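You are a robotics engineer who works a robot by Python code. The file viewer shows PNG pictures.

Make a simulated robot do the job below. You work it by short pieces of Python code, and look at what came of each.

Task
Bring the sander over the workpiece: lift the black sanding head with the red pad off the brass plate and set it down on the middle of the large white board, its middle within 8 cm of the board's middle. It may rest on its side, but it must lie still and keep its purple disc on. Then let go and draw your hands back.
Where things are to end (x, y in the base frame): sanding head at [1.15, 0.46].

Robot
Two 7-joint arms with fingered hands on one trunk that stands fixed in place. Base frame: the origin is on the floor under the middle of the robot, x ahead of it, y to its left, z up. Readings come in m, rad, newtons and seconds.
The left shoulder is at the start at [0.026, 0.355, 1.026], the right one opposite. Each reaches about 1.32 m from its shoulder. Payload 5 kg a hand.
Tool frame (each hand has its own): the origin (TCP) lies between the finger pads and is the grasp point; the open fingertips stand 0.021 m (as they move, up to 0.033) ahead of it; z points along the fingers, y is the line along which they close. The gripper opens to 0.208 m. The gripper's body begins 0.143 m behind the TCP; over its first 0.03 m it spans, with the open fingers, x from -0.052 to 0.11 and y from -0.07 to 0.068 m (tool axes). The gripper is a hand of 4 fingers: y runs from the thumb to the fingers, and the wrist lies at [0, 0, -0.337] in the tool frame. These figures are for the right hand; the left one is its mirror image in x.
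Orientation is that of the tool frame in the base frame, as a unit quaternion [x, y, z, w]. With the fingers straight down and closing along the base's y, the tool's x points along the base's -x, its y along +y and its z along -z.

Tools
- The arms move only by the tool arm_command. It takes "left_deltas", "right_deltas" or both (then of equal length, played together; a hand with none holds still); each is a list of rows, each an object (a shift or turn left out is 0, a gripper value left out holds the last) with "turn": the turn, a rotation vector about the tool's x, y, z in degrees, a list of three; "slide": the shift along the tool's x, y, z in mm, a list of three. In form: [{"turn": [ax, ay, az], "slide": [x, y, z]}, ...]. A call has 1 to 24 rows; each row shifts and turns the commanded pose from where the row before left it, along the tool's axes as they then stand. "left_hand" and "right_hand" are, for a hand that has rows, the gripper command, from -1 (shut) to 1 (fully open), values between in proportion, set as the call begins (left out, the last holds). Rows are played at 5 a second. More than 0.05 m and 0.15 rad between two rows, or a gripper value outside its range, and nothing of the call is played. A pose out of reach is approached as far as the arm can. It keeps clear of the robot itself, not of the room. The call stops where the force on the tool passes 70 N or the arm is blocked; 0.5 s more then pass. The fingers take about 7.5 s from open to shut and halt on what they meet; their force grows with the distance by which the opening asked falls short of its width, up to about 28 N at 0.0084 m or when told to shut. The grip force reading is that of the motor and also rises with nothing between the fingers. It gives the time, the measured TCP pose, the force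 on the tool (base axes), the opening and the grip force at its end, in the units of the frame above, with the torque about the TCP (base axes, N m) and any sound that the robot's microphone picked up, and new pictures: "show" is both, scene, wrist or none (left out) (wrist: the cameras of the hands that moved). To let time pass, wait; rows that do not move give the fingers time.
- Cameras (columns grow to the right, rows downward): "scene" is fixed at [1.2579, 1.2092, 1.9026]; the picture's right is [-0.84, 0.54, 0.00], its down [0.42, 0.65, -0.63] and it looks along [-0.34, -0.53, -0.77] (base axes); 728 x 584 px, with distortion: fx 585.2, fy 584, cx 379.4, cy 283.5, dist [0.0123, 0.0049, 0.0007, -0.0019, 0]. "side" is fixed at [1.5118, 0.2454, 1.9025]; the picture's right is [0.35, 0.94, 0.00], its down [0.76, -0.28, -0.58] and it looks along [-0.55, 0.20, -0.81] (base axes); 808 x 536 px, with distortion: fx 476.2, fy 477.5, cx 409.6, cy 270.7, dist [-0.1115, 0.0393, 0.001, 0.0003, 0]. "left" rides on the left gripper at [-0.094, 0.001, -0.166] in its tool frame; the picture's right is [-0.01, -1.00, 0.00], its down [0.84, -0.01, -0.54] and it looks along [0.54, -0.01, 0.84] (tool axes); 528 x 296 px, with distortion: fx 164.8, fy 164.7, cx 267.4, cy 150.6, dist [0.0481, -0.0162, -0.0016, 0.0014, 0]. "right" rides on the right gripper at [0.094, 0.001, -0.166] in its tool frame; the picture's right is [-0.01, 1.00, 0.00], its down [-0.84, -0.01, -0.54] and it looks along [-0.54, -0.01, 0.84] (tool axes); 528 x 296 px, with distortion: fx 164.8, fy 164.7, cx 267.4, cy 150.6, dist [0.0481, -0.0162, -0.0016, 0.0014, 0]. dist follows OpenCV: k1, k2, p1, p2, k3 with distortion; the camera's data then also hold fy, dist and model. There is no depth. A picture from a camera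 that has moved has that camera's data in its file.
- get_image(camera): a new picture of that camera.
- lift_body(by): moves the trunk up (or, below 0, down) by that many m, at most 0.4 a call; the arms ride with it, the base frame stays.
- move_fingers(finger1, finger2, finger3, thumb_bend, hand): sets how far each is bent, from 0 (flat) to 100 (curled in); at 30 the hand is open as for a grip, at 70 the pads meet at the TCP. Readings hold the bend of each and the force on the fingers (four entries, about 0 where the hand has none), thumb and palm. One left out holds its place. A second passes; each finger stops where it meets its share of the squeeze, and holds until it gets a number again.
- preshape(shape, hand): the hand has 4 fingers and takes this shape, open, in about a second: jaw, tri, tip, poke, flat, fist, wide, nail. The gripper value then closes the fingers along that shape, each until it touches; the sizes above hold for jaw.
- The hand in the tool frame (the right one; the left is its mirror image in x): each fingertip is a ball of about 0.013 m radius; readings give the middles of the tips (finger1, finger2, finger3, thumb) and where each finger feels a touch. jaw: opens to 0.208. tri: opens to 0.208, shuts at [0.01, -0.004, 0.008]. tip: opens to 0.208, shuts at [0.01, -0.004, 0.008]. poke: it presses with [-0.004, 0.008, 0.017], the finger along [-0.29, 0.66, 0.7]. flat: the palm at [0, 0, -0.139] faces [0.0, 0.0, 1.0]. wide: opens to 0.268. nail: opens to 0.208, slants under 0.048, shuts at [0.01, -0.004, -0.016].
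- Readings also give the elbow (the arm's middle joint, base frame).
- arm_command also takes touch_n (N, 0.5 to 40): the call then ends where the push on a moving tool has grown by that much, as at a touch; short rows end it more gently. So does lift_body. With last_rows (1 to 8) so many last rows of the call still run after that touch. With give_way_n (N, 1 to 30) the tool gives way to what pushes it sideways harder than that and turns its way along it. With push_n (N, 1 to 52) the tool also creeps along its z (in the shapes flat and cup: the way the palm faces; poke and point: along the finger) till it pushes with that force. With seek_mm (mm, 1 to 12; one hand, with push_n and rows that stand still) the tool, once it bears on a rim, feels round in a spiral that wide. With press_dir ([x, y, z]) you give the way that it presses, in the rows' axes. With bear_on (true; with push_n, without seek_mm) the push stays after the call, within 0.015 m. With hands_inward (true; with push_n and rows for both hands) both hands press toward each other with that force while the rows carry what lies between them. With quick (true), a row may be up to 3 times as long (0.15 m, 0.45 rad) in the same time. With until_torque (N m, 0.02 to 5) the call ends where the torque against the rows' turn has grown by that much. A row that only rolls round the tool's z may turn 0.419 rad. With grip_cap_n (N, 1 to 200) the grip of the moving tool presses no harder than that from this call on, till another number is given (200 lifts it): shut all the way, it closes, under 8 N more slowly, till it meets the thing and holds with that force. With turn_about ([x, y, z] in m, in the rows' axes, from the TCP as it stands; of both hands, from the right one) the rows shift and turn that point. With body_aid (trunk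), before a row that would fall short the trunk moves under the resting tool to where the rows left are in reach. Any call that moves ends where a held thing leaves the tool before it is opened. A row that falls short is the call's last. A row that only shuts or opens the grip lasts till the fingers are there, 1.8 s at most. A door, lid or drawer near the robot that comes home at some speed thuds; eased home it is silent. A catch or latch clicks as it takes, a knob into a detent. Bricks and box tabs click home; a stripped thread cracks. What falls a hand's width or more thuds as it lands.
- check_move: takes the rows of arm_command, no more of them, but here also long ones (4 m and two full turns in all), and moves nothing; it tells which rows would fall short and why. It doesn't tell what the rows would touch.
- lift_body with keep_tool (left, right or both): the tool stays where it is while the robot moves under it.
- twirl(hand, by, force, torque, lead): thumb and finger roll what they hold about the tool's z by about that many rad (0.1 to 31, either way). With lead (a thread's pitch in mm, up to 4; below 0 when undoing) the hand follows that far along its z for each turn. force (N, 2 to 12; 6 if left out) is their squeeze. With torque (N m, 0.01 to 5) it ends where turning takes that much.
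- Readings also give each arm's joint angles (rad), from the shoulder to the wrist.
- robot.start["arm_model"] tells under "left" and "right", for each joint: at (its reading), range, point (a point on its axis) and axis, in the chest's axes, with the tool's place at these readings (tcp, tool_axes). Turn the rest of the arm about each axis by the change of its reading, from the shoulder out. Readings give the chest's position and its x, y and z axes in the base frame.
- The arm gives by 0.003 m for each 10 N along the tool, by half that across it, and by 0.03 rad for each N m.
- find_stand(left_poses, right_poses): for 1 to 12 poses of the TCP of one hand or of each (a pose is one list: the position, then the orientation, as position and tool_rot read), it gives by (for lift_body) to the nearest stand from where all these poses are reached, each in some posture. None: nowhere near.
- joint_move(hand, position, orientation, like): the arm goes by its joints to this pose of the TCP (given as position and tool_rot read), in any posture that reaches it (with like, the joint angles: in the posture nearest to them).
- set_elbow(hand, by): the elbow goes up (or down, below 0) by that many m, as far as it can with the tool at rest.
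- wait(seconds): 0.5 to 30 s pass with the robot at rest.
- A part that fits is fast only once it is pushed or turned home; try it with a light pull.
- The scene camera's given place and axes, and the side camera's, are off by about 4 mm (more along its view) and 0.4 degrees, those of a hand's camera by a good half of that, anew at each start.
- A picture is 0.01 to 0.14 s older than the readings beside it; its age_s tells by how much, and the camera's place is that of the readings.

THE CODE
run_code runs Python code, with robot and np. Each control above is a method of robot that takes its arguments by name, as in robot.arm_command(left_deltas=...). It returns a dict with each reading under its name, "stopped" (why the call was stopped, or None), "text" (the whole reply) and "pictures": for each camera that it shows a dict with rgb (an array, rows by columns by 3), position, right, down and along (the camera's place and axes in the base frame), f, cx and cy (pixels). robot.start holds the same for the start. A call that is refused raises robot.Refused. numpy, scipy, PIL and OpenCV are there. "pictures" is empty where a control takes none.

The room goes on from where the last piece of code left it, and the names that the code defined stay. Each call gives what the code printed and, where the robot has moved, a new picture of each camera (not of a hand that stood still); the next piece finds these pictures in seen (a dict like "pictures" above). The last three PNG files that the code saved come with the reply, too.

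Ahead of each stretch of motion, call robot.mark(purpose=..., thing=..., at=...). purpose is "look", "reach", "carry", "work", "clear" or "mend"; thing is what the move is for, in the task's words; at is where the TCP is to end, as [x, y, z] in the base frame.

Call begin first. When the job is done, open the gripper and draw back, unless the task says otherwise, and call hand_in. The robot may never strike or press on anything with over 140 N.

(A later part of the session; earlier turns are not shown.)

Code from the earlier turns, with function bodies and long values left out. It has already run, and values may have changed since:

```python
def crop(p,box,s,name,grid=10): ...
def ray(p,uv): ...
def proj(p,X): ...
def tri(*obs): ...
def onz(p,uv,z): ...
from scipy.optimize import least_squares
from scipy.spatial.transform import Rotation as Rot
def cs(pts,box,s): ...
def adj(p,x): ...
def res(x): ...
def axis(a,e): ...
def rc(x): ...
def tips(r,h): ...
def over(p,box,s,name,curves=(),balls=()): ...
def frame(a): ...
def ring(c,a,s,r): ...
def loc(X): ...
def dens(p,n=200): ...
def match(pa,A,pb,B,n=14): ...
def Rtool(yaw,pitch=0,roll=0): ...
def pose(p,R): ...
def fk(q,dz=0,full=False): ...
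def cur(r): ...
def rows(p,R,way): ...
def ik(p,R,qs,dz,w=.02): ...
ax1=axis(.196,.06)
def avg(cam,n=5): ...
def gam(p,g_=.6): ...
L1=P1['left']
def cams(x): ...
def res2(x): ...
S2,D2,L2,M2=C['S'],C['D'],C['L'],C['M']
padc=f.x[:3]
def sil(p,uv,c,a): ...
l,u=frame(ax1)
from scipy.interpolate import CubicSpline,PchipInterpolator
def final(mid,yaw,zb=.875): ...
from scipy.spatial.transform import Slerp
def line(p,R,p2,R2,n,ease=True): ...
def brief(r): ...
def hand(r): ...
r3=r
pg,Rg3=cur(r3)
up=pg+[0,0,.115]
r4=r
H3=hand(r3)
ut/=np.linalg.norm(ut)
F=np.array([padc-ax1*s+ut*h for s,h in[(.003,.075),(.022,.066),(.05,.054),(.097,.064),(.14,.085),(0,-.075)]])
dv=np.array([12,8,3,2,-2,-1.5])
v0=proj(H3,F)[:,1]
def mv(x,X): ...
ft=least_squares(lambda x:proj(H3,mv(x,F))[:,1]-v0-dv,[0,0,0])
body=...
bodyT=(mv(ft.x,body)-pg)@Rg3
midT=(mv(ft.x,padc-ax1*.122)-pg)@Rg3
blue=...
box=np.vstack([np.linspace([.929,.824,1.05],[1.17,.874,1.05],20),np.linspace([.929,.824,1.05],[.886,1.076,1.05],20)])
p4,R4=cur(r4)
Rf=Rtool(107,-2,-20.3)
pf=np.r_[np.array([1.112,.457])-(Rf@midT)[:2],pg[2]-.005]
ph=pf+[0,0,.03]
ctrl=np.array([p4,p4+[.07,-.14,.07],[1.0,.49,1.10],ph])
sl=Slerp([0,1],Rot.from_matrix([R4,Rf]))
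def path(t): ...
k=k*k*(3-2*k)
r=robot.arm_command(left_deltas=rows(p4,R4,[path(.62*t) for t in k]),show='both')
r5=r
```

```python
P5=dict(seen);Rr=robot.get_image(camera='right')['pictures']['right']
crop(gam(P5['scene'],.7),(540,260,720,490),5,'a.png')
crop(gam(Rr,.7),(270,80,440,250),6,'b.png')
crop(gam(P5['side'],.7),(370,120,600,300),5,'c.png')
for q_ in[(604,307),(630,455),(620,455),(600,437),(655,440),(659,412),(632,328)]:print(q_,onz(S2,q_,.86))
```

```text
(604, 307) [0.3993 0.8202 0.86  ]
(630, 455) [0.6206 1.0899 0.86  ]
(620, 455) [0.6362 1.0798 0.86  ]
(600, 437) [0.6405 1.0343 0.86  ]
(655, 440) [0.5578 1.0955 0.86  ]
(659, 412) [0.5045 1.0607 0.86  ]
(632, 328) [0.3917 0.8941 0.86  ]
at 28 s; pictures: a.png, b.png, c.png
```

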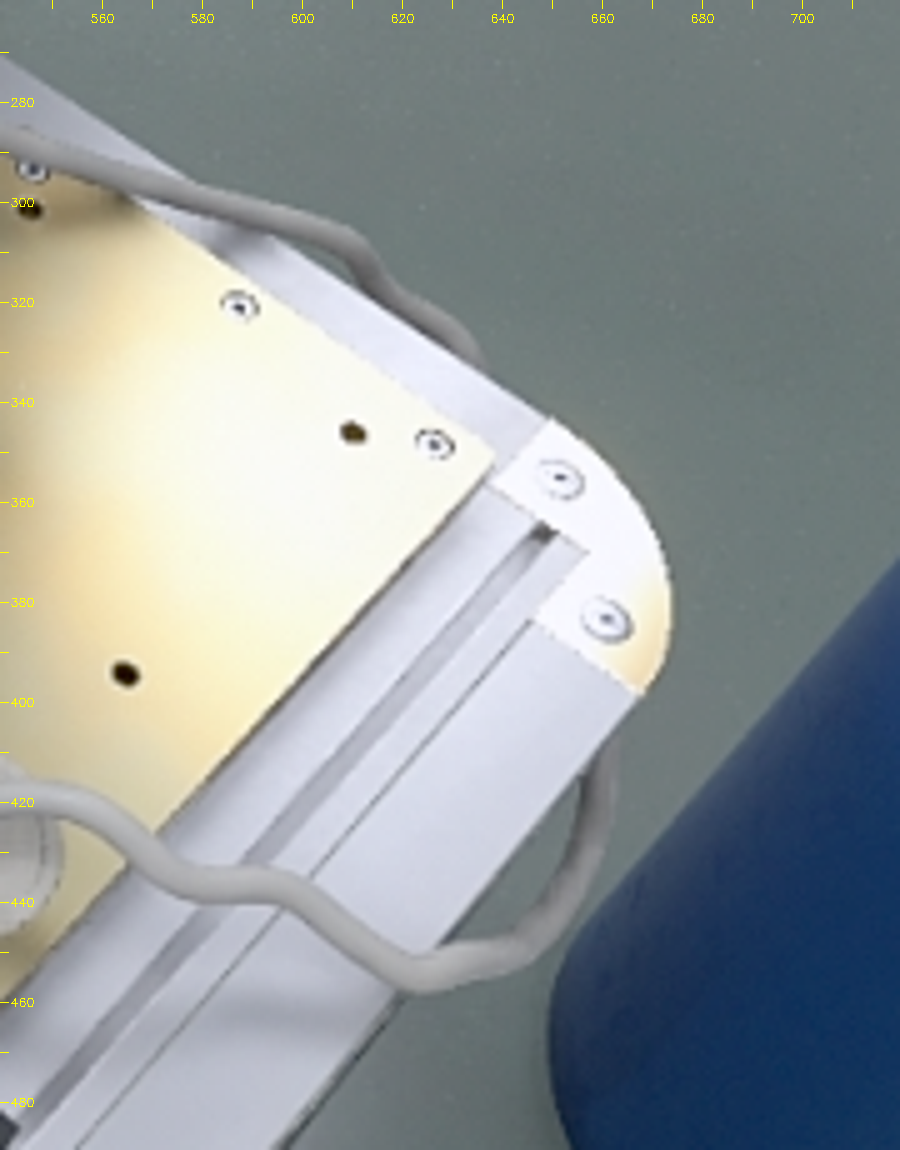

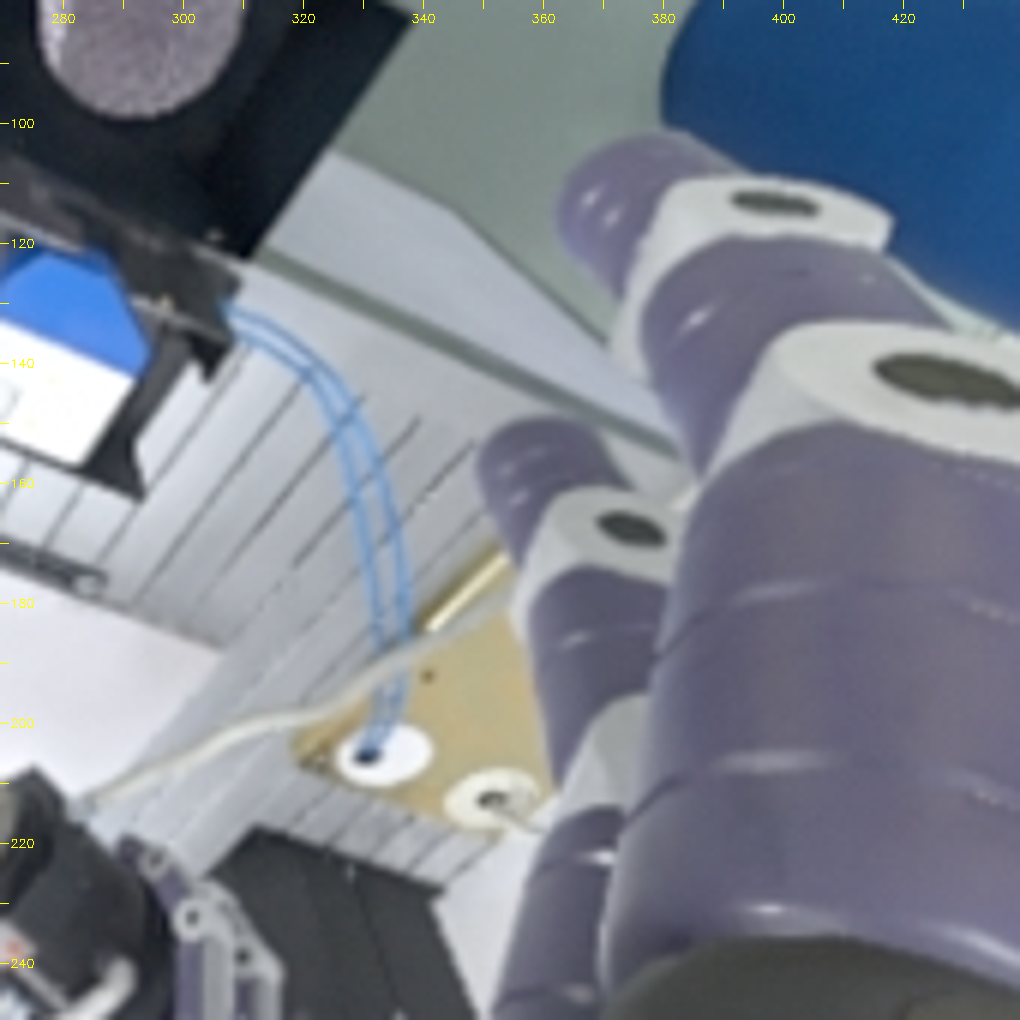

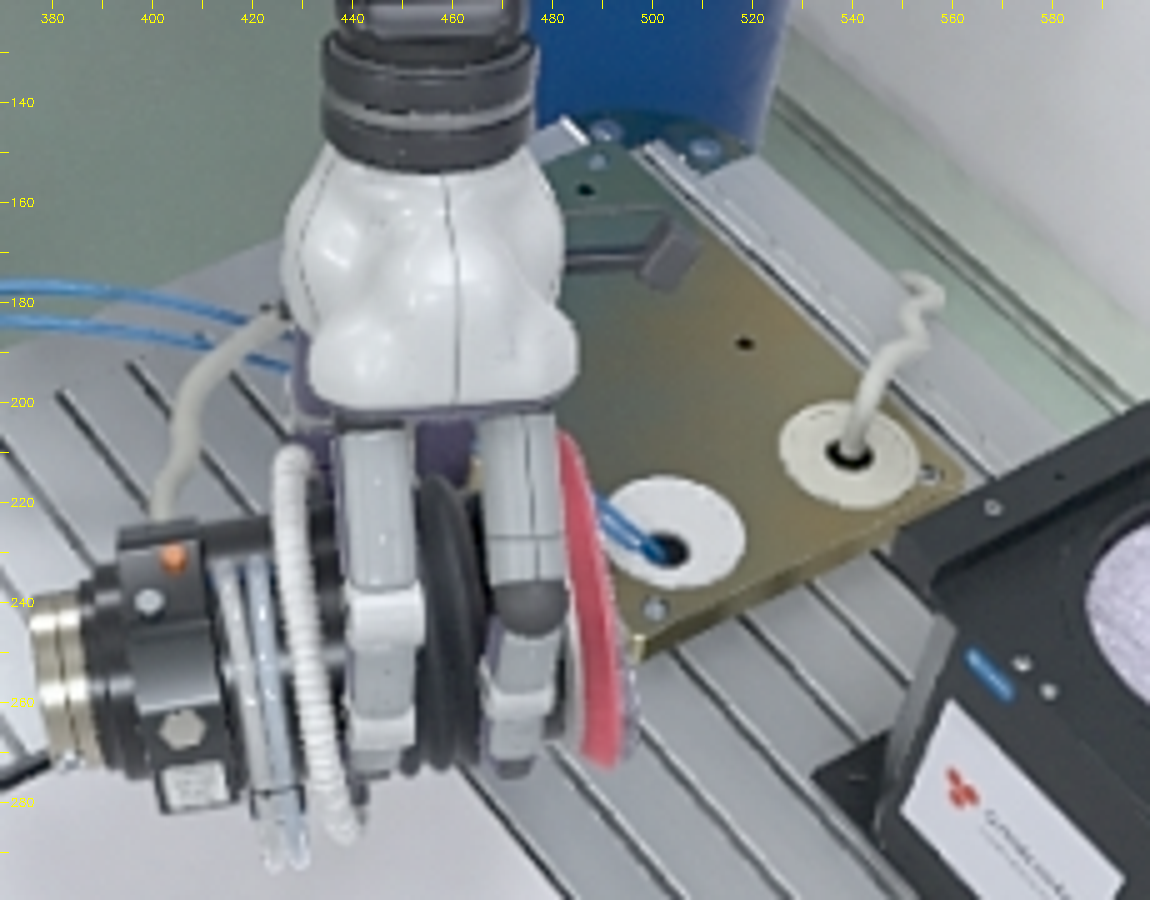

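```python
cS=[(410,236),(432,237),(455,245),(480,259),(510,276),(545,289)]
cR=cs([(150,772),(225,735),(320,710),(390,665),(450,637),(510,610)],(270,80),6)
for X,e in match(S2,cS,Rr,cR,8):print(X,e)
ta=np.array([np.cos(.185),np.sin(.185),0]);tb=np.array([np.sin(.185),-np.cos(.185),0])
e1=onz(S2,(622,456),.853);e2=onz(S2,(650,343),.853)
corner=e2+tb*((e1-e2)@tb);print('corner',corner)
def ab(X): d=np.array(X)-corner;return np.array([d@ta,d@tb,d[2]]).round(3)
plugT=(mv(ft.x,padc-ax1*.189+l*.085-u*.02)-pg)@Rg3
p5,R5=cur(r5)
print('plug start',ab(pg+Rg3@plugT),'now',ab(p5+R5@plugT),'final',ab(pf+Rf@plugT),'grommet',ab([.7467,.9497,.88]))
M4=hand(r4)
print('loop bottom start',[onz(S2,(578,529),z) for z in(.4,.45,.5,.55)],'lifted',[onz(S2,(594,509),z) for z in(.45,.5,.55,.6)])
print('edge bend start',tri((S2,(615,484)),(D2,(566,189)),(M2,(137,34))))
crop(gam(L1,.7),(100,0,250,160),6,'a.png');crop(gam(r4['pictures']['left'],.7),(0,0,220,296),4,'b.png');crop(gam(P5['scene'],.7),(390,200,560,310),6,'c.png')
```

```text
[0.7557 0.5214 1.0361] [0.0211, 0.0211]
[0.7331 0.5278 1.0251] [0.0008, 0.0008]
[0.6932 0.557  1.0234] [0.0003, 0.0003]
[0.6607 0.5882 1.0089] [0.0008, 0.0008]
[0.6248 0.6209 0.9808] [0.0002, 0.0002]
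[0.5947 0.6582 0.9573] [0.0007, 0.0007]
[0.5594 0.6976 0.9338] [0.0016, 0.0016]
[0.547  0.7302 0.9235] [0.0251, 0.0251]
corner [0.36703096 1.03301316 0.853     ]
plug start [0.101 0.135 0.066] now [0.336 0.614 0.197] final [0.549 0.778 0.064] grommet [0.358 0.152 0.027]
loop bottom start [array([0.5967, 1.0977, 0.4   ]), array([0.6186, 1.1014, 0.45  ]), array([0.6406, 1.1051, 0.5   ]), array([0.6625, 1.1089, 0.55  ])] lifted [array([0.5516, 1.0892, 0.45  ]), array([0.5758, 1.0933, 0.5   ]), array([0.6001, 1.0975, 0.55  ]), array([0.6243, 1.1016, 0.6   ])]
edge bend start (array([0.6718, 1.1065, 0.8405]), [0.005, 0.0057, 0.0033])
at 28 s; pictures: a.png, b.png, c.png
```

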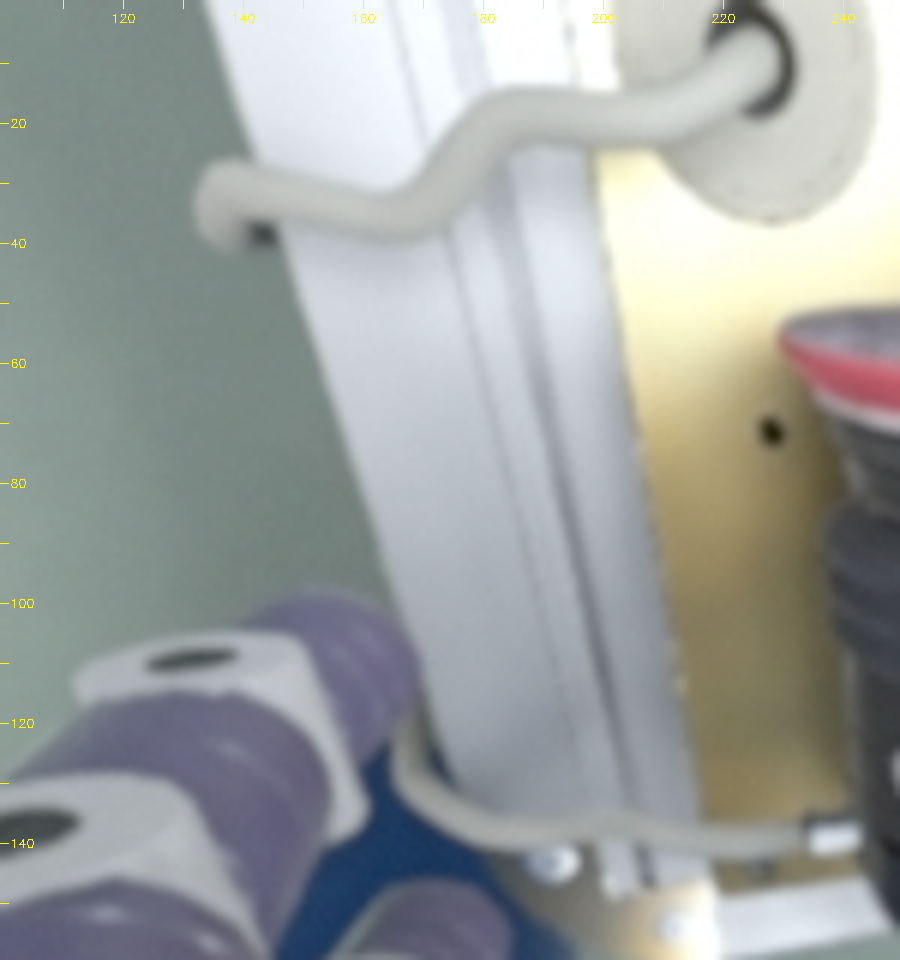

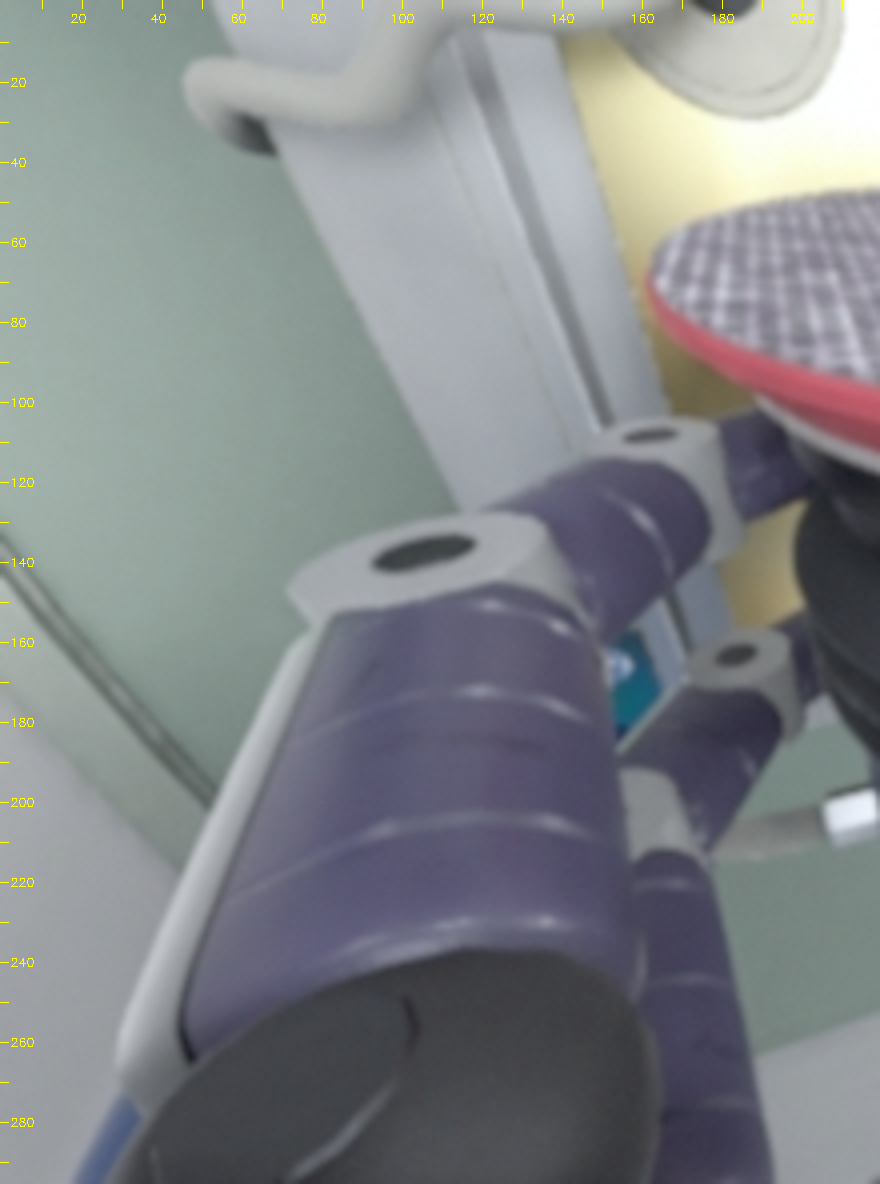

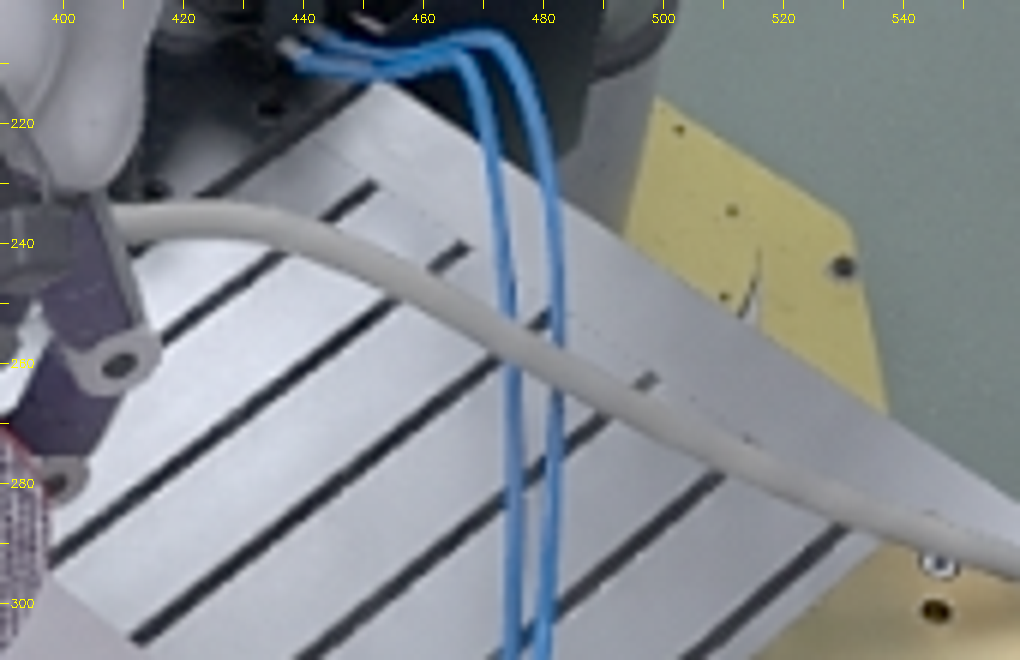

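```python
def byplug(a,b,h,yaw,lean=-20):
    R=Rtool(yaw,0,lean);return corner+ta*a+tb*b+[0,0,h]-R@plugT,R
from scipy.spatial.transform import RotationSpline
def spl(W):
    Pp=np.array([w[0] for w in W]);Rs=Rot.from_matrix([w[1] for w in W])
    d=np.r_[0,np.cumsum(np.hypot(np.linalg.norm(np.diff(Pp,axis=0),axis=1),.2*(Rs[1:]*Rs[:-1].inv()).magnitude()))];d/=d[-1]
    c=CubicSpline(d,Pp,bc_type='natural');rs=RotationSpline(d,Rs)
    return lambda t:(c(t),rs(float(t)).as_matrix())
def report(fn,n=11):
    for t in np.linspace(0,1,n):
        a,b=fn(t);W=a+bodyT@b.T;hp=a+b@(plugT+Rg3.T@l*.12)
        print(round(t,2),a.round(3),'hang',ab(hp),'blue',np.linalg.norm(W[:,None]-blue,axis=2).min().round(3),'box',np.linalg.norm(W[:,None]-box,axis=2).min().round(3),'low',W[:,2].min().round(3))
W1=[(p5,R5),byplug(.17,.37,.27,66,-16),byplug(.075,.16,.30,52,-12),byplug(.11,.05,.30,30,-10)]
f1=spl(W1);report(f1)
W2=[W1[-1],byplug(.23,.08,.31,14,-10),byplug(.28,.24,.31,14,-11),byplug(.36,.50,.27,42,-15),byplug(.47,.70,.18,86,-19),(ph,Rf)]
f2=spl(W2);report(f2,15)
print(robot.check_move(left_deltas=rows(p5,R5,[f1(t) for t in np.linspace(0,1,9)[1:]]+[f2(t) for t in np.linspace(0,1,15)[1:]]+[(pf,Rf)]))['text'])
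rw=rows(p5,R5,[f1(t) for t in k]);print(max(np.linalg.norm(x['slide']) for x in rw),max(np.linalg.norm(x['turn']) for x in rw))
```

```text
0.0 [0.92  0.573 1.066] hang [0.228 0.563 0.2  ] blue 0.215 box 0.16 low 1.0
0.1 [0.882 0.61  1.082] hang [0.196 0.511 0.217] blue 0.188 box 0.132 low 1.016
0.2 [0.843 0.647 1.098] hang [0.165 0.458 0.234] blue 0.171 box 0.106 low 1.031
0.3 [0.803 0.686 1.113] hang [0.133 0.404 0.251] blue 0.147 box 0.092 low 1.046
0.4 [0.76  0.727 1.126] hang [0.1   0.348 0.267] blue 0.121 box 0.103 low 1.059
0.5 [0.715 0.771 1.138] hang [0.064 0.291 0.282] blue 0.114 box 0.137 low 1.072
0.6 [0.67  0.817 1.149] hang [0.029 0.231 0.296] blue 0.131 box 0.174 low 1.082
0.7 [0.631 0.863 1.156] hang [0.001 0.167 0.307] blue 0.164 box 0.203 low 1.089
0.8 [0.607 0.907 1.16 ] hang [-0.007  0.094  0.316] blue 0.192 box 0.217 low 1.093
0.9 [0.606 0.946 1.16 ] hang [0.018 0.014 0.32 ] blue 0.212 box 0.21 low 1.093
1.0 [0.62  0.981 1.157] hang [ 0.071 -0.061  0.321] blue 0.231 box 0.192 low 1.09
0.0 [0.62  0.981 1.157] hang [ 0.071 -0.061  0.321] blue 0.231 box 0.192 low 1.09
0.07 [0.678 0.967 1.162] hang [ 0.15  -0.059  0.327] blue 0.216 box 0.145 low 1.096
0.14 [0.728 0.94  1.167] hang [ 0.219 -0.041  0.331] blue 0.204 box 0.108 low 1.1
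0.21 [0.764 0.893 1.17 ] hang [0.256 0.006 0.333] blue 0.191 box 0.089 low 1.103
0.29 [0.791 0.833 1.17 ] hang [0.269 0.072 0.332] blue 0.181 box 0.078 low 1.103
0.36 [0.819 0.772 1.168] hang [0.275 0.143 0.327] blue 0.163 box 0.07 low 1.101
0.43 [0.854 0.718 1.163] hang [0.282 0.213 0.319] blue 0.167 box 0.077 low 1.096
0.5 [0.891 0.672 1.154] hang [0.289 0.283 0.307] blue 0.188 box 0.096 low 1.088
0.57 [0.929 0.633 1.143] hang [0.295 0.356 0.291] blue 0.223 box 0.116 low 1.076
0.64 [0.965 0.601 1.128] hang [0.3   0.433 0.272] blue 0.268 box 0.136 low 1.061
0.71 [0.996 0.573 1.108] hang [0.308 0.515 0.248] blue 0.315 box 0.156 low 1.041
0.79 [1.024 0.551 1.083] hang [0.326 0.597 0.218] blue 0.314 box 0.181 low 1.015
0.86 [1.051 0.531 1.05 ] hang [0.354 0.671 0.182] blue 0.318 box 0.212 low 0.983
0.93 [1.077 0.513 1.009] hang [0.39  0.734 0.14 ] blue 0.329 box 0.249 low 0.944
1.0 [1.102 0.495 0.963] hang [0.43  0.79  0.094] blue 0.35 box 0.274 low 0.9
every row is in reach
left fingertips at the last pose, as now bent (base frame): [[1.034, 0.5, 0.903], [1.053, 0.445, 0.907], [1.175, 0.484, 0.956], [1.162, 0.542, 0.955]]
41.237445921760944 5.3957174833137875
at 28 s; pictures: scene, side
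```

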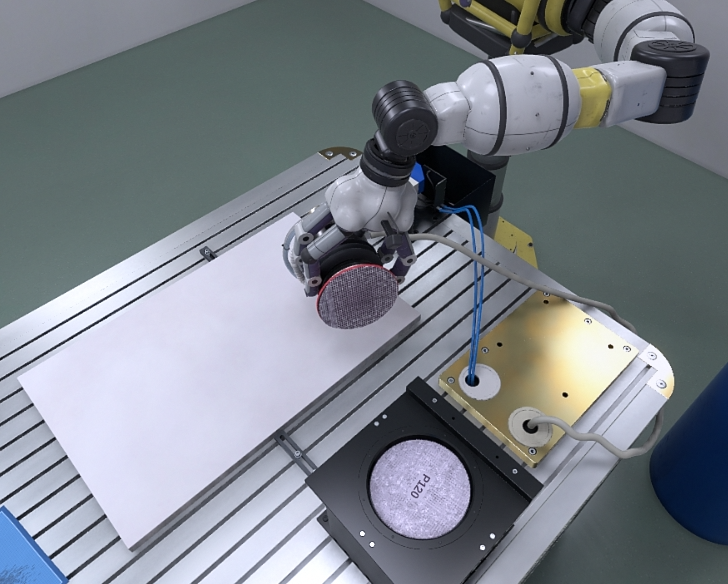

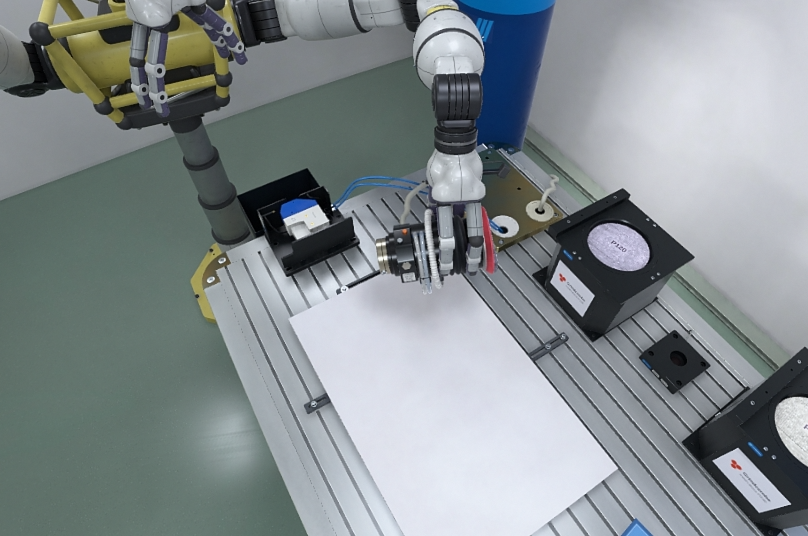

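```python
robot.mark(purpose='mend',thing='sanding head (its cable caught under the table corner)',at=[float(v) for v in W1[-1][0]])
r=robot.arm_command(left_deltas=rw,show='both');brief(r);r6=r;print(W1[-1][0])
crop(gam(r['pictures']['scene'],.7),(480,200,728,540),3,'b.png',20)
```

```text
stopped None
clock: 33.8
left_position: [0.6153, 0.981, 1.1416]
left_tool_rot: [-0.262, 0.959, -0.099, 0.031]
left_force: [-0.7, 0.6, -26.1]
left_wrist_torque: [0.33, -1.07, -0.02]
left_grip_width: 0.1155
left_finger_force: 28.2
left_shape: jaw
left_bend: [47.0, 48.0, 49.0, 48.0]
left_finger forces: [27.6, 27.4, 30.7, 0.0, 23.1, 0.0]
left_fingertips: [[-0.029, 0.0736, 0.0088], [0.0286, 0.0708, 0.0094], [0.0288, -0.0668, 0.0085], [-0.03, -0.0717, 0.0074]]
left_touch: [[-0.0291, 0.0629, 0.0067], [0.0304, 0.0608, 0.0087], [0.027, -0.0585, 0.0072], [-0.0256, -0.0647, 0.0066]]
left_joint angles: [2.168, 1.265, -1.862, 0.901, -1.4, 1.854, -1.372]
left_elbow: [0.1779, 0.8292, 1.3241]
left joints allow a turn about the tool's z of: [1.571, -4.363]
trunk travel left (down, up): [-0.604, 0.017]
chest position: [0.0003, 0.0019, 1.2276]
[0.61973074 0.98138027 1.1571661 ]
at 34 s; pictures: scene, left, side, b.png
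```

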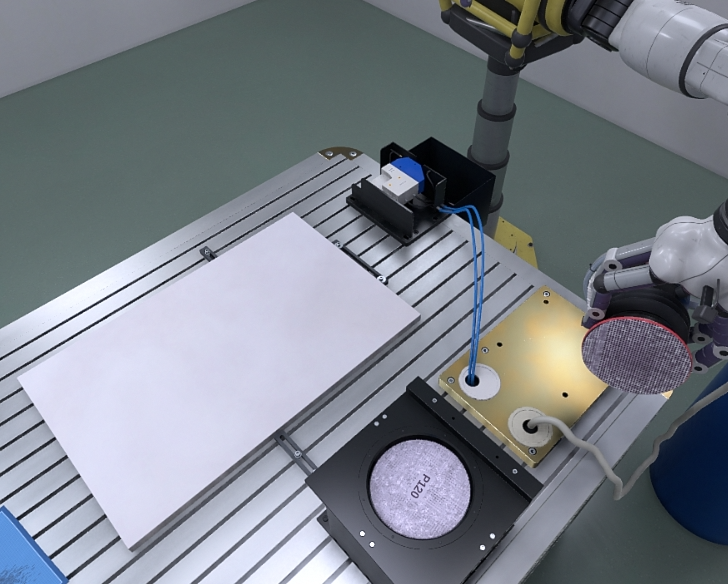

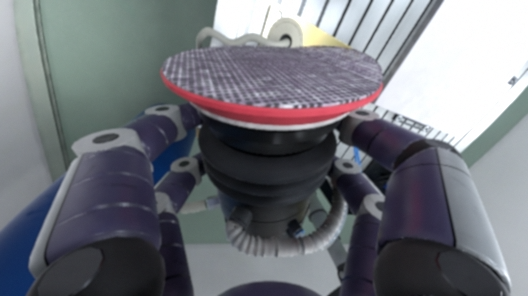

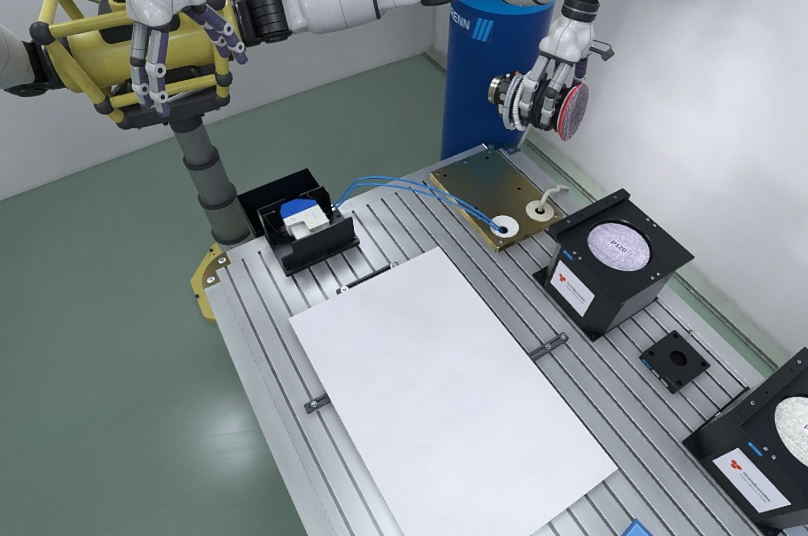

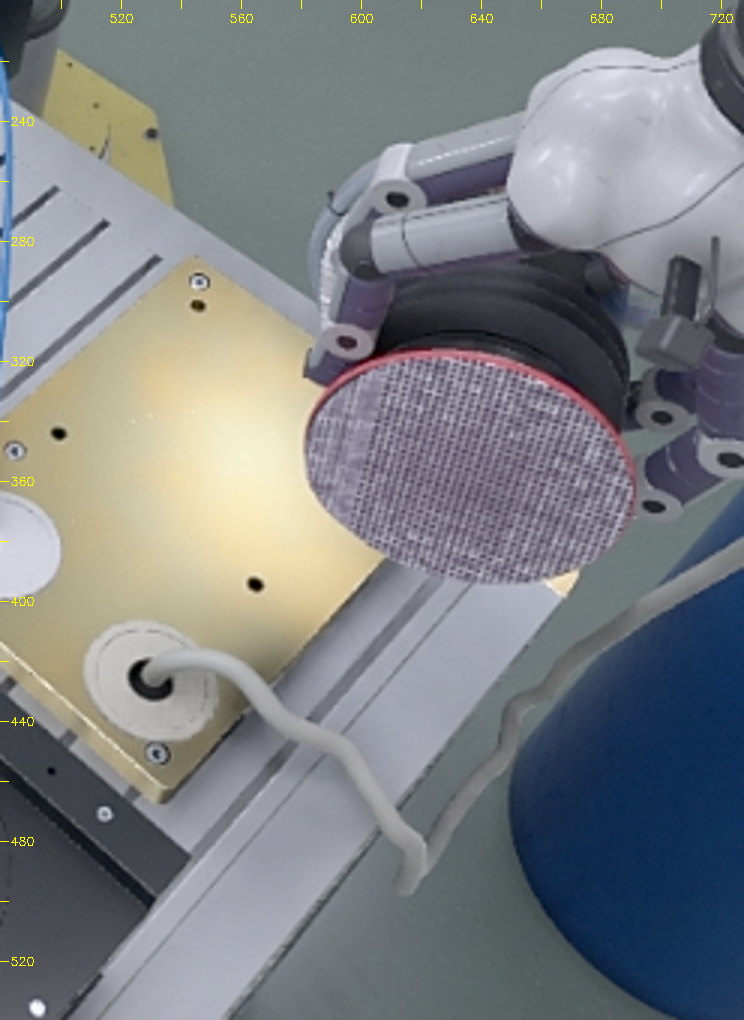

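```python
p6,R6=cur(r6)
W2=[(p6,R6),byplug(.23,.09,.30,14,-10),byplug(.285,.24,.31,13,-11),byplug(.37,.50,.27,40,-15),byplug(.47,.70,.18,86,-19),(ph,Rf)]
f2=spl(W2);report(f2,11)
rw=rows(p6,R6,[f2(.62*t) for t in k]);ck=robot.check_move(left_deltas=rw)['text'];print(ck)
assert ck.startswith('every')
robot.mark(purpose='carry',thing='sanding head',at=[float(v) for v in pf])
r=robot.arm_command(left_deltas=rw,show='both');brief(r);r7=r;print(f2(.62)[0])
crop(gam(r['pictures']['scene'],.8),(280,160,728,560),2,'b.png',20)
```

```text
0.0 [0.615 0.981 1.142] hang [ 0.064 -0.06   0.298] blue 0.222 box 0.191 low 1.074
0.1 [0.695 0.954 1.151] hang [ 0.172 -0.049  0.313] blue 0.199 box 0.127 low 1.084
0.2 [0.756 0.901 1.161] hang [ 0.247 -0.002  0.326] blue 0.184 box 0.088 low 1.094
0.3 [0.798 0.82  1.168] hang [0.274 0.085 0.33 ] blue 0.175 box 0.074 low 1.101
0.4 [0.845 0.739 1.167] hang [0.29  0.182 0.324] blue 0.166 box 0.074 low 1.1
0.5 [0.899 0.672 1.156] hang [0.304 0.278 0.309] blue 0.193 box 0.101 low 1.09
0.6 [0.952 0.618 1.138] hang [0.311 0.38  0.285] blue 0.244 box 0.129 low 1.071
0.7 [0.996 0.577 1.113] hang [0.313 0.494 0.254] blue 0.31 box 0.154 low 1.045
0.8 [1.031 0.546 1.078] hang [0.332 0.61  0.212] blue 0.316 box 0.187 low 1.01
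0.9 [1.066 0.52  1.027] hang [0.374 0.709 0.158] blue 0.322 box 0.233 low 0.961
1.0 [1.102 0.495 0.963] hang [0.43  0.79  0.094] blue 0.35 box 0.274 low 0.9
every row is in reach
left fingertips at the last pose, as now bent (base frame): [[0.937, 0.677, 1.105], [0.895, 0.637, 1.105], [0.981, 0.537, 1.14], [1.029, 0.572, 1.142]]
stopped None
clock: 40.3
left_position: [0.9601, 0.6081, 1.131]
left_tool_rot: [-0.34, 0.931, -0.119, 0.049]
left_force: [-5.2, -0.5, -26.6]
left_wrist_torque: [0.32, -1.26, -0.1]
left_grip_width: 0.1155
left_finger_force: 28.3
left_shape: jaw
left_bend: [47.0, 48.0, 49.0, 48.0]
left_finger forces: [28.1, 28.2, 32.5, 0.0, 22.3, 0.0]
left_fingertips: [[-0.0286, 0.073, 0.0079], [0.0286, 0.0708, 0.0094], [0.0288, -0.0668, 0.0085], [-0.03, -0.0717, 0.0074]]
left_touch: [[-0.0291, 0.0629, 0.0069], [0.0301, 0.061, 0.0084], [0.0268, -0.06, 0.0077], [-0.0253, -0.064, 0.0069]]
left_joint angles: [1.847, 0.607, -1.689, 0.572, -1.286, 1.613, -0.885]
left_elbow: [0.4434, 0.615, 1.3572]
left joints allow a turn about the tool's z of: [2.094, -3.84]
trunk travel left (down, up): [-0.62, 0.001]
chest position: [0.0008, 0.0012, 1.2417]
[0.96191043 0.60898159 1.13360602]
at 41 s; pictures: scene, left, side, b.png
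```

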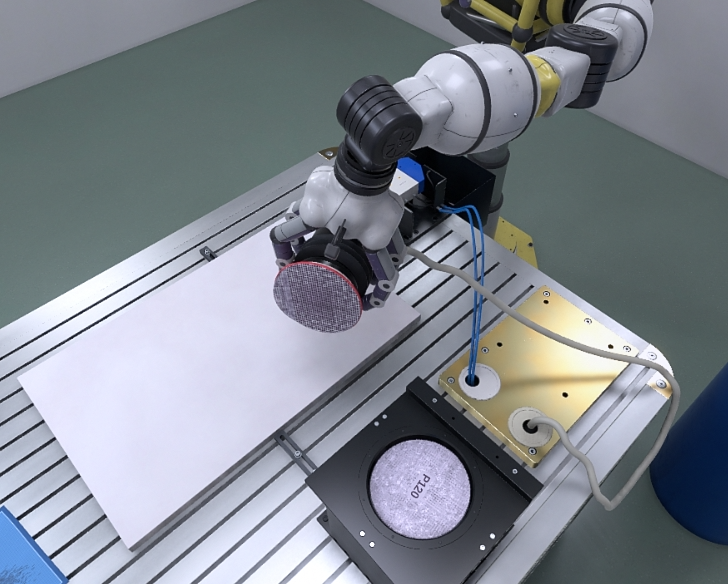

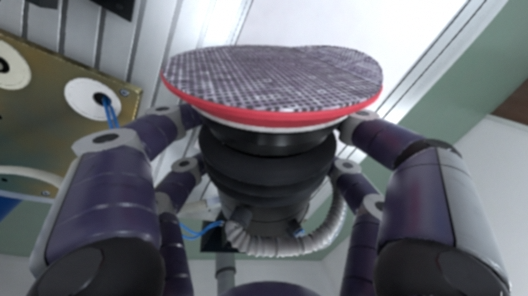

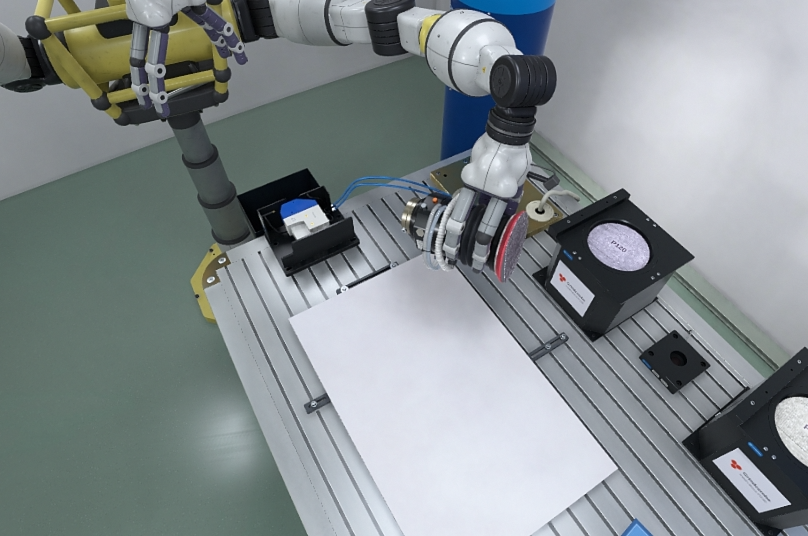

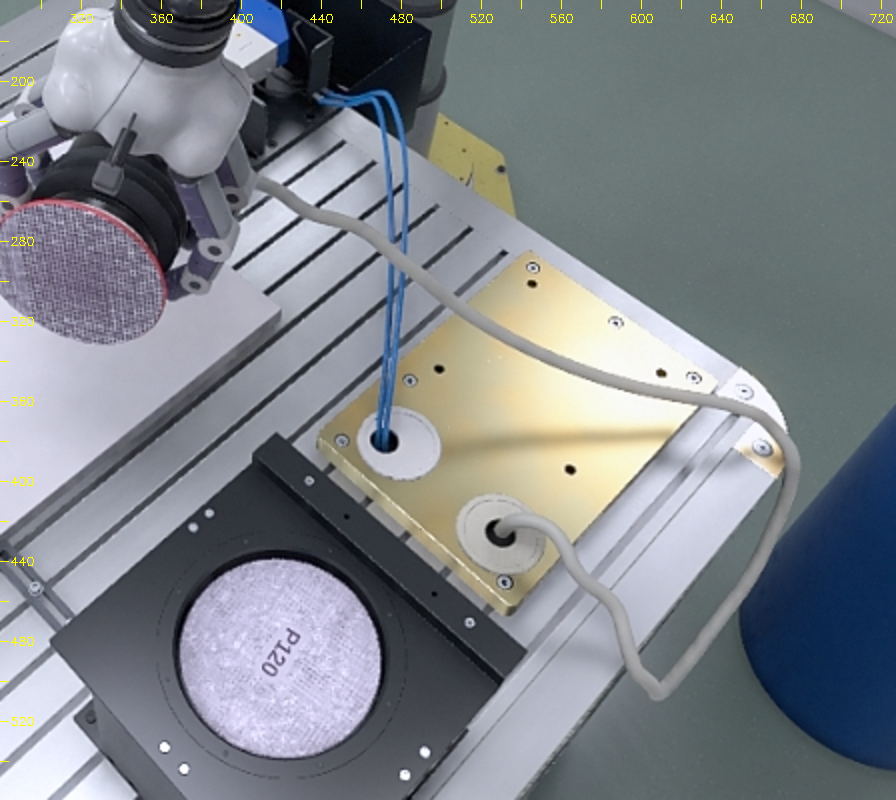

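```python
def rimrow(r):
    a=r['pictures']['left']['rgb'][70:150,262:282].astype(float).mean(1);red=a[:,0]-a[:,1];return 70+np.argmax(red>.5*red.max())
rr=[rimrow(x) for x in(r3,r4,r5,r6,r7)];print(rr)
xd=ft.x*(rr[-1]-rr[0])/(rr[1]-rr[0]);dip=np.degrees(xd[0]);print(dip)
bodyT=(mv(xd,body)-pg)@Rg3;midT=(mv(xd,padc-ax1*.122)-pg)@Rg3
Rf=Rot.from_euler('z',104-11.2,degrees=True).as_matrix()@Rg3@Rot.from_rotvec([0,-xd[0]*.9,0]).as_matrix()
pf=np.r_[np.array([1.118,.458])-(Rf@midT)[:2],pg[2]-.004];ph=pf+[0,0,.03];print(pf,Rf[:,2])
p7,R7=cur(r7)
f3=spl([(p7,R7),byplug(.46,.69,.19,80,-19),(ph,Rf)]);report(f3,6)
k20=np.arange(1,21)/20;k20=k20*k20*(3-2*k20)
way=[f3(t) for t in k20];rw=rows(p7,R7,way);ck=robot.check_move(left_deltas=rows(p7,R7,way+[(pf-[0,0,.01],Rf)]))['text'];print(ck)
assert ck.startswith('every') and -6<dip<0
robot.mark(purpose='carry',thing='sanding head',at=[float(v) for v in pf])
r=robot.arm_command(left_deltas=rw,show='both');brief(r);r8=r;print(ph)
crop(gam(r['pictures']['scene'],.8),(100,160,728,560),2,'b.png',20)
```

```text
[np.int64(91), np.int64(103), np.int64(106), np.int64(108), np.int64(112)]
-4.010761065941939
[1.1096461 0.4974928 0.9343   ] [ 0.35071053  0.02018804 -0.93626629]
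0.0 [0.96  0.608 1.131] hang [0.311 0.4   0.277] blue 0.251 box 0.135 low 1.059
0.2 [0.991 0.577 1.112] hang [0.311 0.487 0.252] blue 0.302 box 0.154 low 1.04
0.4 [1.022 0.549 1.089] hang [0.324 0.576 0.224] blue 0.322 box 0.181 low 1.017
0.6 [1.052 0.527 1.057] hang [0.351 0.656 0.188] blue 0.327 box 0.213 low 0.986
0.8 [1.081 0.51  1.014] hang [0.387 0.721 0.145] blue 0.336 box 0.248 low 0.946
1.0 [1.11  0.497 0.964] hang [0.43  0.778 0.098] blue 0.355 box 0.277 low 0.901
every row is in reach
left fingertips at the last pose, as now bent (base frame): [[1.038, 0.507, 0.891], [1.054, 0.451, 0.894], [1.179, 0.484, 0.94], [1.169, 0.542, 0.939]]
stopped None
clock: 45.9
left_position: [1.1031, 0.4983, 0.9637]
left_tool_rot: [0.772, -0.614, 0.122, -0.111]
left_force: [-1.7, 3.4, -26.2]
left_wrist_torque: [0.95, 0.23, -0.47]
left_grip_width: 0.1155
left_finger_force: 28.1
left_shape: jaw
left_bend: [47.0, 48.0, 49.0, 48.0]
left_finger forces: [28.8, 28.8, 32.3, 0.0, 22.5, 0.0]
left_fingertips: [[-0.0288, 0.0737, 0.0077], [0.0286, 0.0708, 0.0094], [0.0288, -0.0668, 0.0085], [-0.03, -0.0717, 0.0074]]
left_touch: [[-0.0288, 0.0628, 0.0071], [0.0307, 0.0609, 0.0084], [0.0273, -0.06, 0.0089], [-0.025, -0.0642, 0.0072]]
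left_joint angles: [1.609, 0.213, -1.564, 0.155, -1.583, 1.278, 0.168]
left_elbow: [0.5237, 0.4262, 1.2675]
left joints allow a turn about the tool's z of: [3.142, -2.793]
trunk travel left (down, up): [-0.624, -0.003]
chest position: [0.0011, 0.0009, 1.2449]
[1.1096461 0.4974928 0.9643   ]
at 46 s; pictures: scene, left, side, b.png
```

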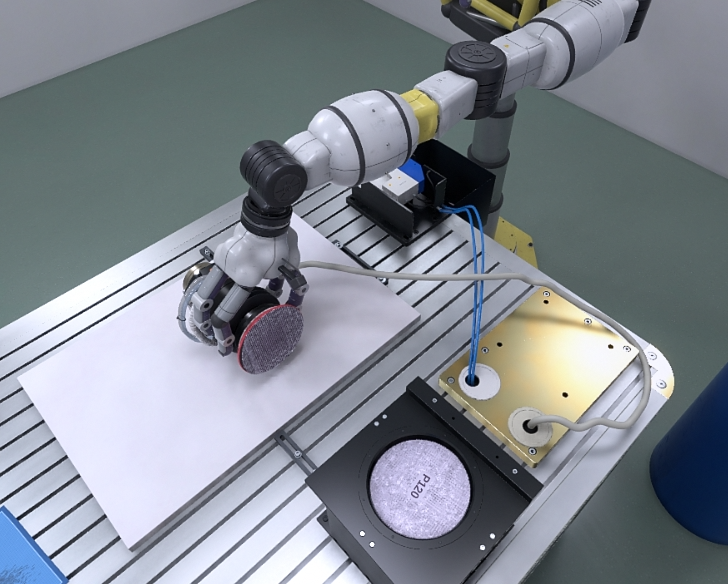

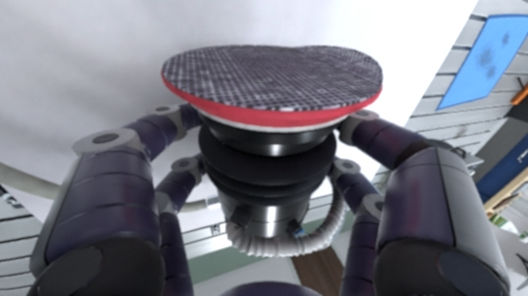

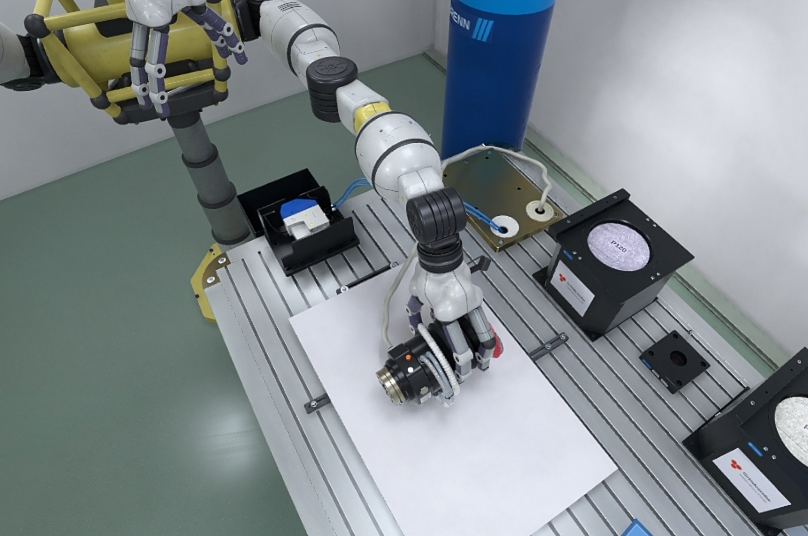

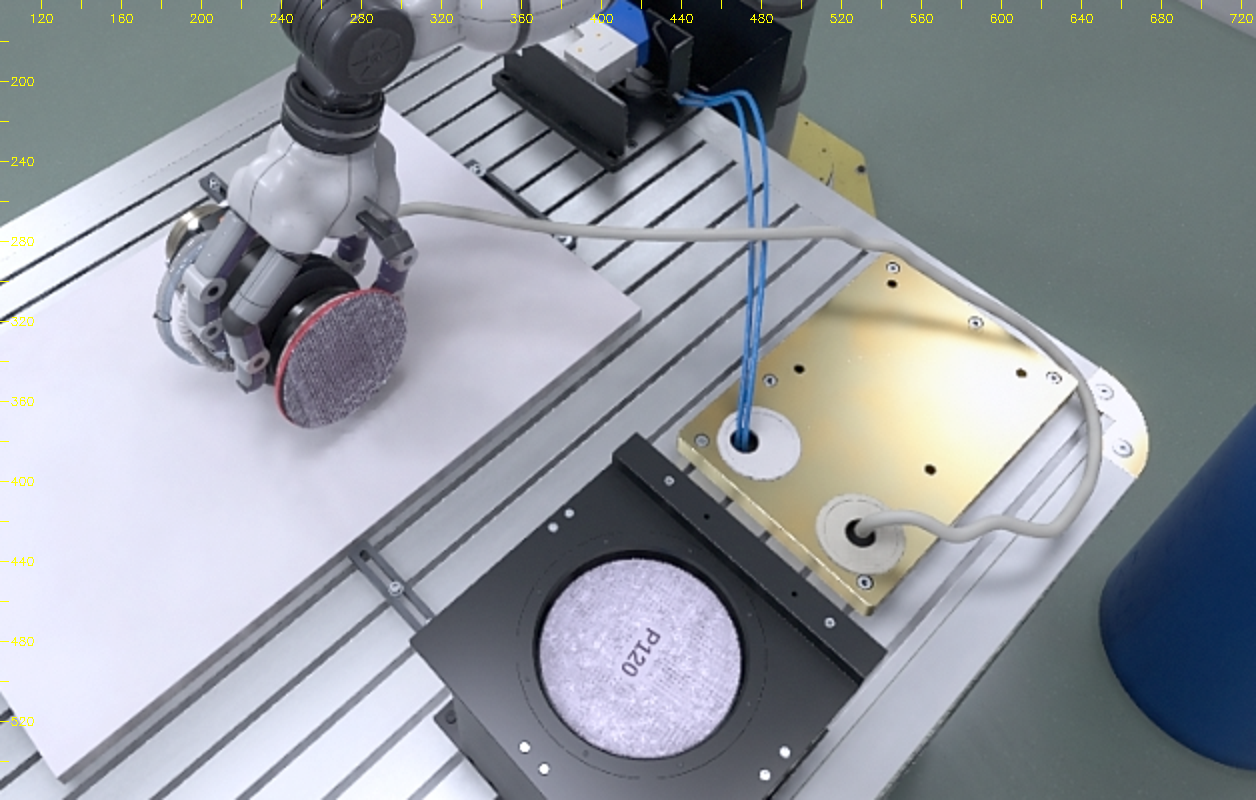

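```python
p8,R8=cur(r8);print('mid',p8+R8@midT,'rot err',Rot.from_matrix(R8@Rf.T).as_rotvec(degrees=True))
pt=np.array([p8[0]-.001,p8[1],.924])
robot.mark(purpose='carry',thing='sanding head',at=[float(pt[0]),float(pt[1]),.933])
r=robot.arm_command(left_deltas=rows(p8,R8,line(p8,R8,pt,Rf,14,False)),touch_n=16,show='both');brief(r);r9=r
p9,R9=cur(r9);print('mid',p9+R9@midT,'rot err',Rot.from_matrix(R9@Rf.T).as_rotvec(degrees=True),rimrow(r),tips(r,'left'))
crop(gam(r['pictures']['scene'],.8),(150,220,350,400),5,'b.png')
```

```text
mid [1.11146116 0.4587409  0.97092765] rot err [ 0.18731001  1.59525785 -0.28849496]
stopped stopped in row 14 (left hand): the force on the tool changed by as much as was asked; the commanded pose now lies on the row's line, as far along as the tool got
clock: 50.0
left_position: [1.1031, 0.4984, 0.9357]
left_tool_rot: [0.769, -0.617, 0.128, -0.104]
left_force: [-2.5, 1.6, -22.2]
left_wrist_torque: [0.66, 0.15, -0.36]
left_grip_width: 0.1154
left_finger_force: 28.5
left_shape: jaw
left_bend: [47.0, 48.0, 49.0, 48.0]
left_finger forces: [29.0, 28.4, 31.7, 0.0, 23.2, 0.1]
left_fingertips: [[-0.0292, 0.0718, 0.0082], [0.0286, 0.0708, 0.0094], [0.0288, -0.0668, 0.0085], [-0.03, -0.0717, 0.0074]]
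left_touch: [[-0.0289, 0.0631, 0.0074], [0.0303, 0.0611, 0.0079], [0.027, -0.0594, 0.0082], [-0.0254, -0.0632, 0.0071]]
left_joint angles: [1.578, 0.22, -1.546, 0.155, -1.576, 1.251, 0.15]
left_elbow: [0.5261, 0.4289, 1.25]
left joints allow a turn about the tool's z of: [2.967, -2.793]
trunk travel left (down, up): [-0.624, -0.003]
chest position: [0.0009, -0.0003, 1.2462]
stopped in row 14 (left hand): the force on the tool changed by as much as was asked; the commanded pose now lies on the row's line, as far along as the tool got
mid [1.11100642 0.45887542 0.94359728] rot err [-0.76506057  1.5496512  -0.95260345] 108 [[1.03350269 0.51138675 0.90310126]
 [1.04668014 0.45517529 0.90624862]
 [1.17343506 0.48475518 0.95088976]
 [1.16553067 0.54321992 0.9494563 ]]
at 50 s; pictures: scene, right, left, side, b.png
```

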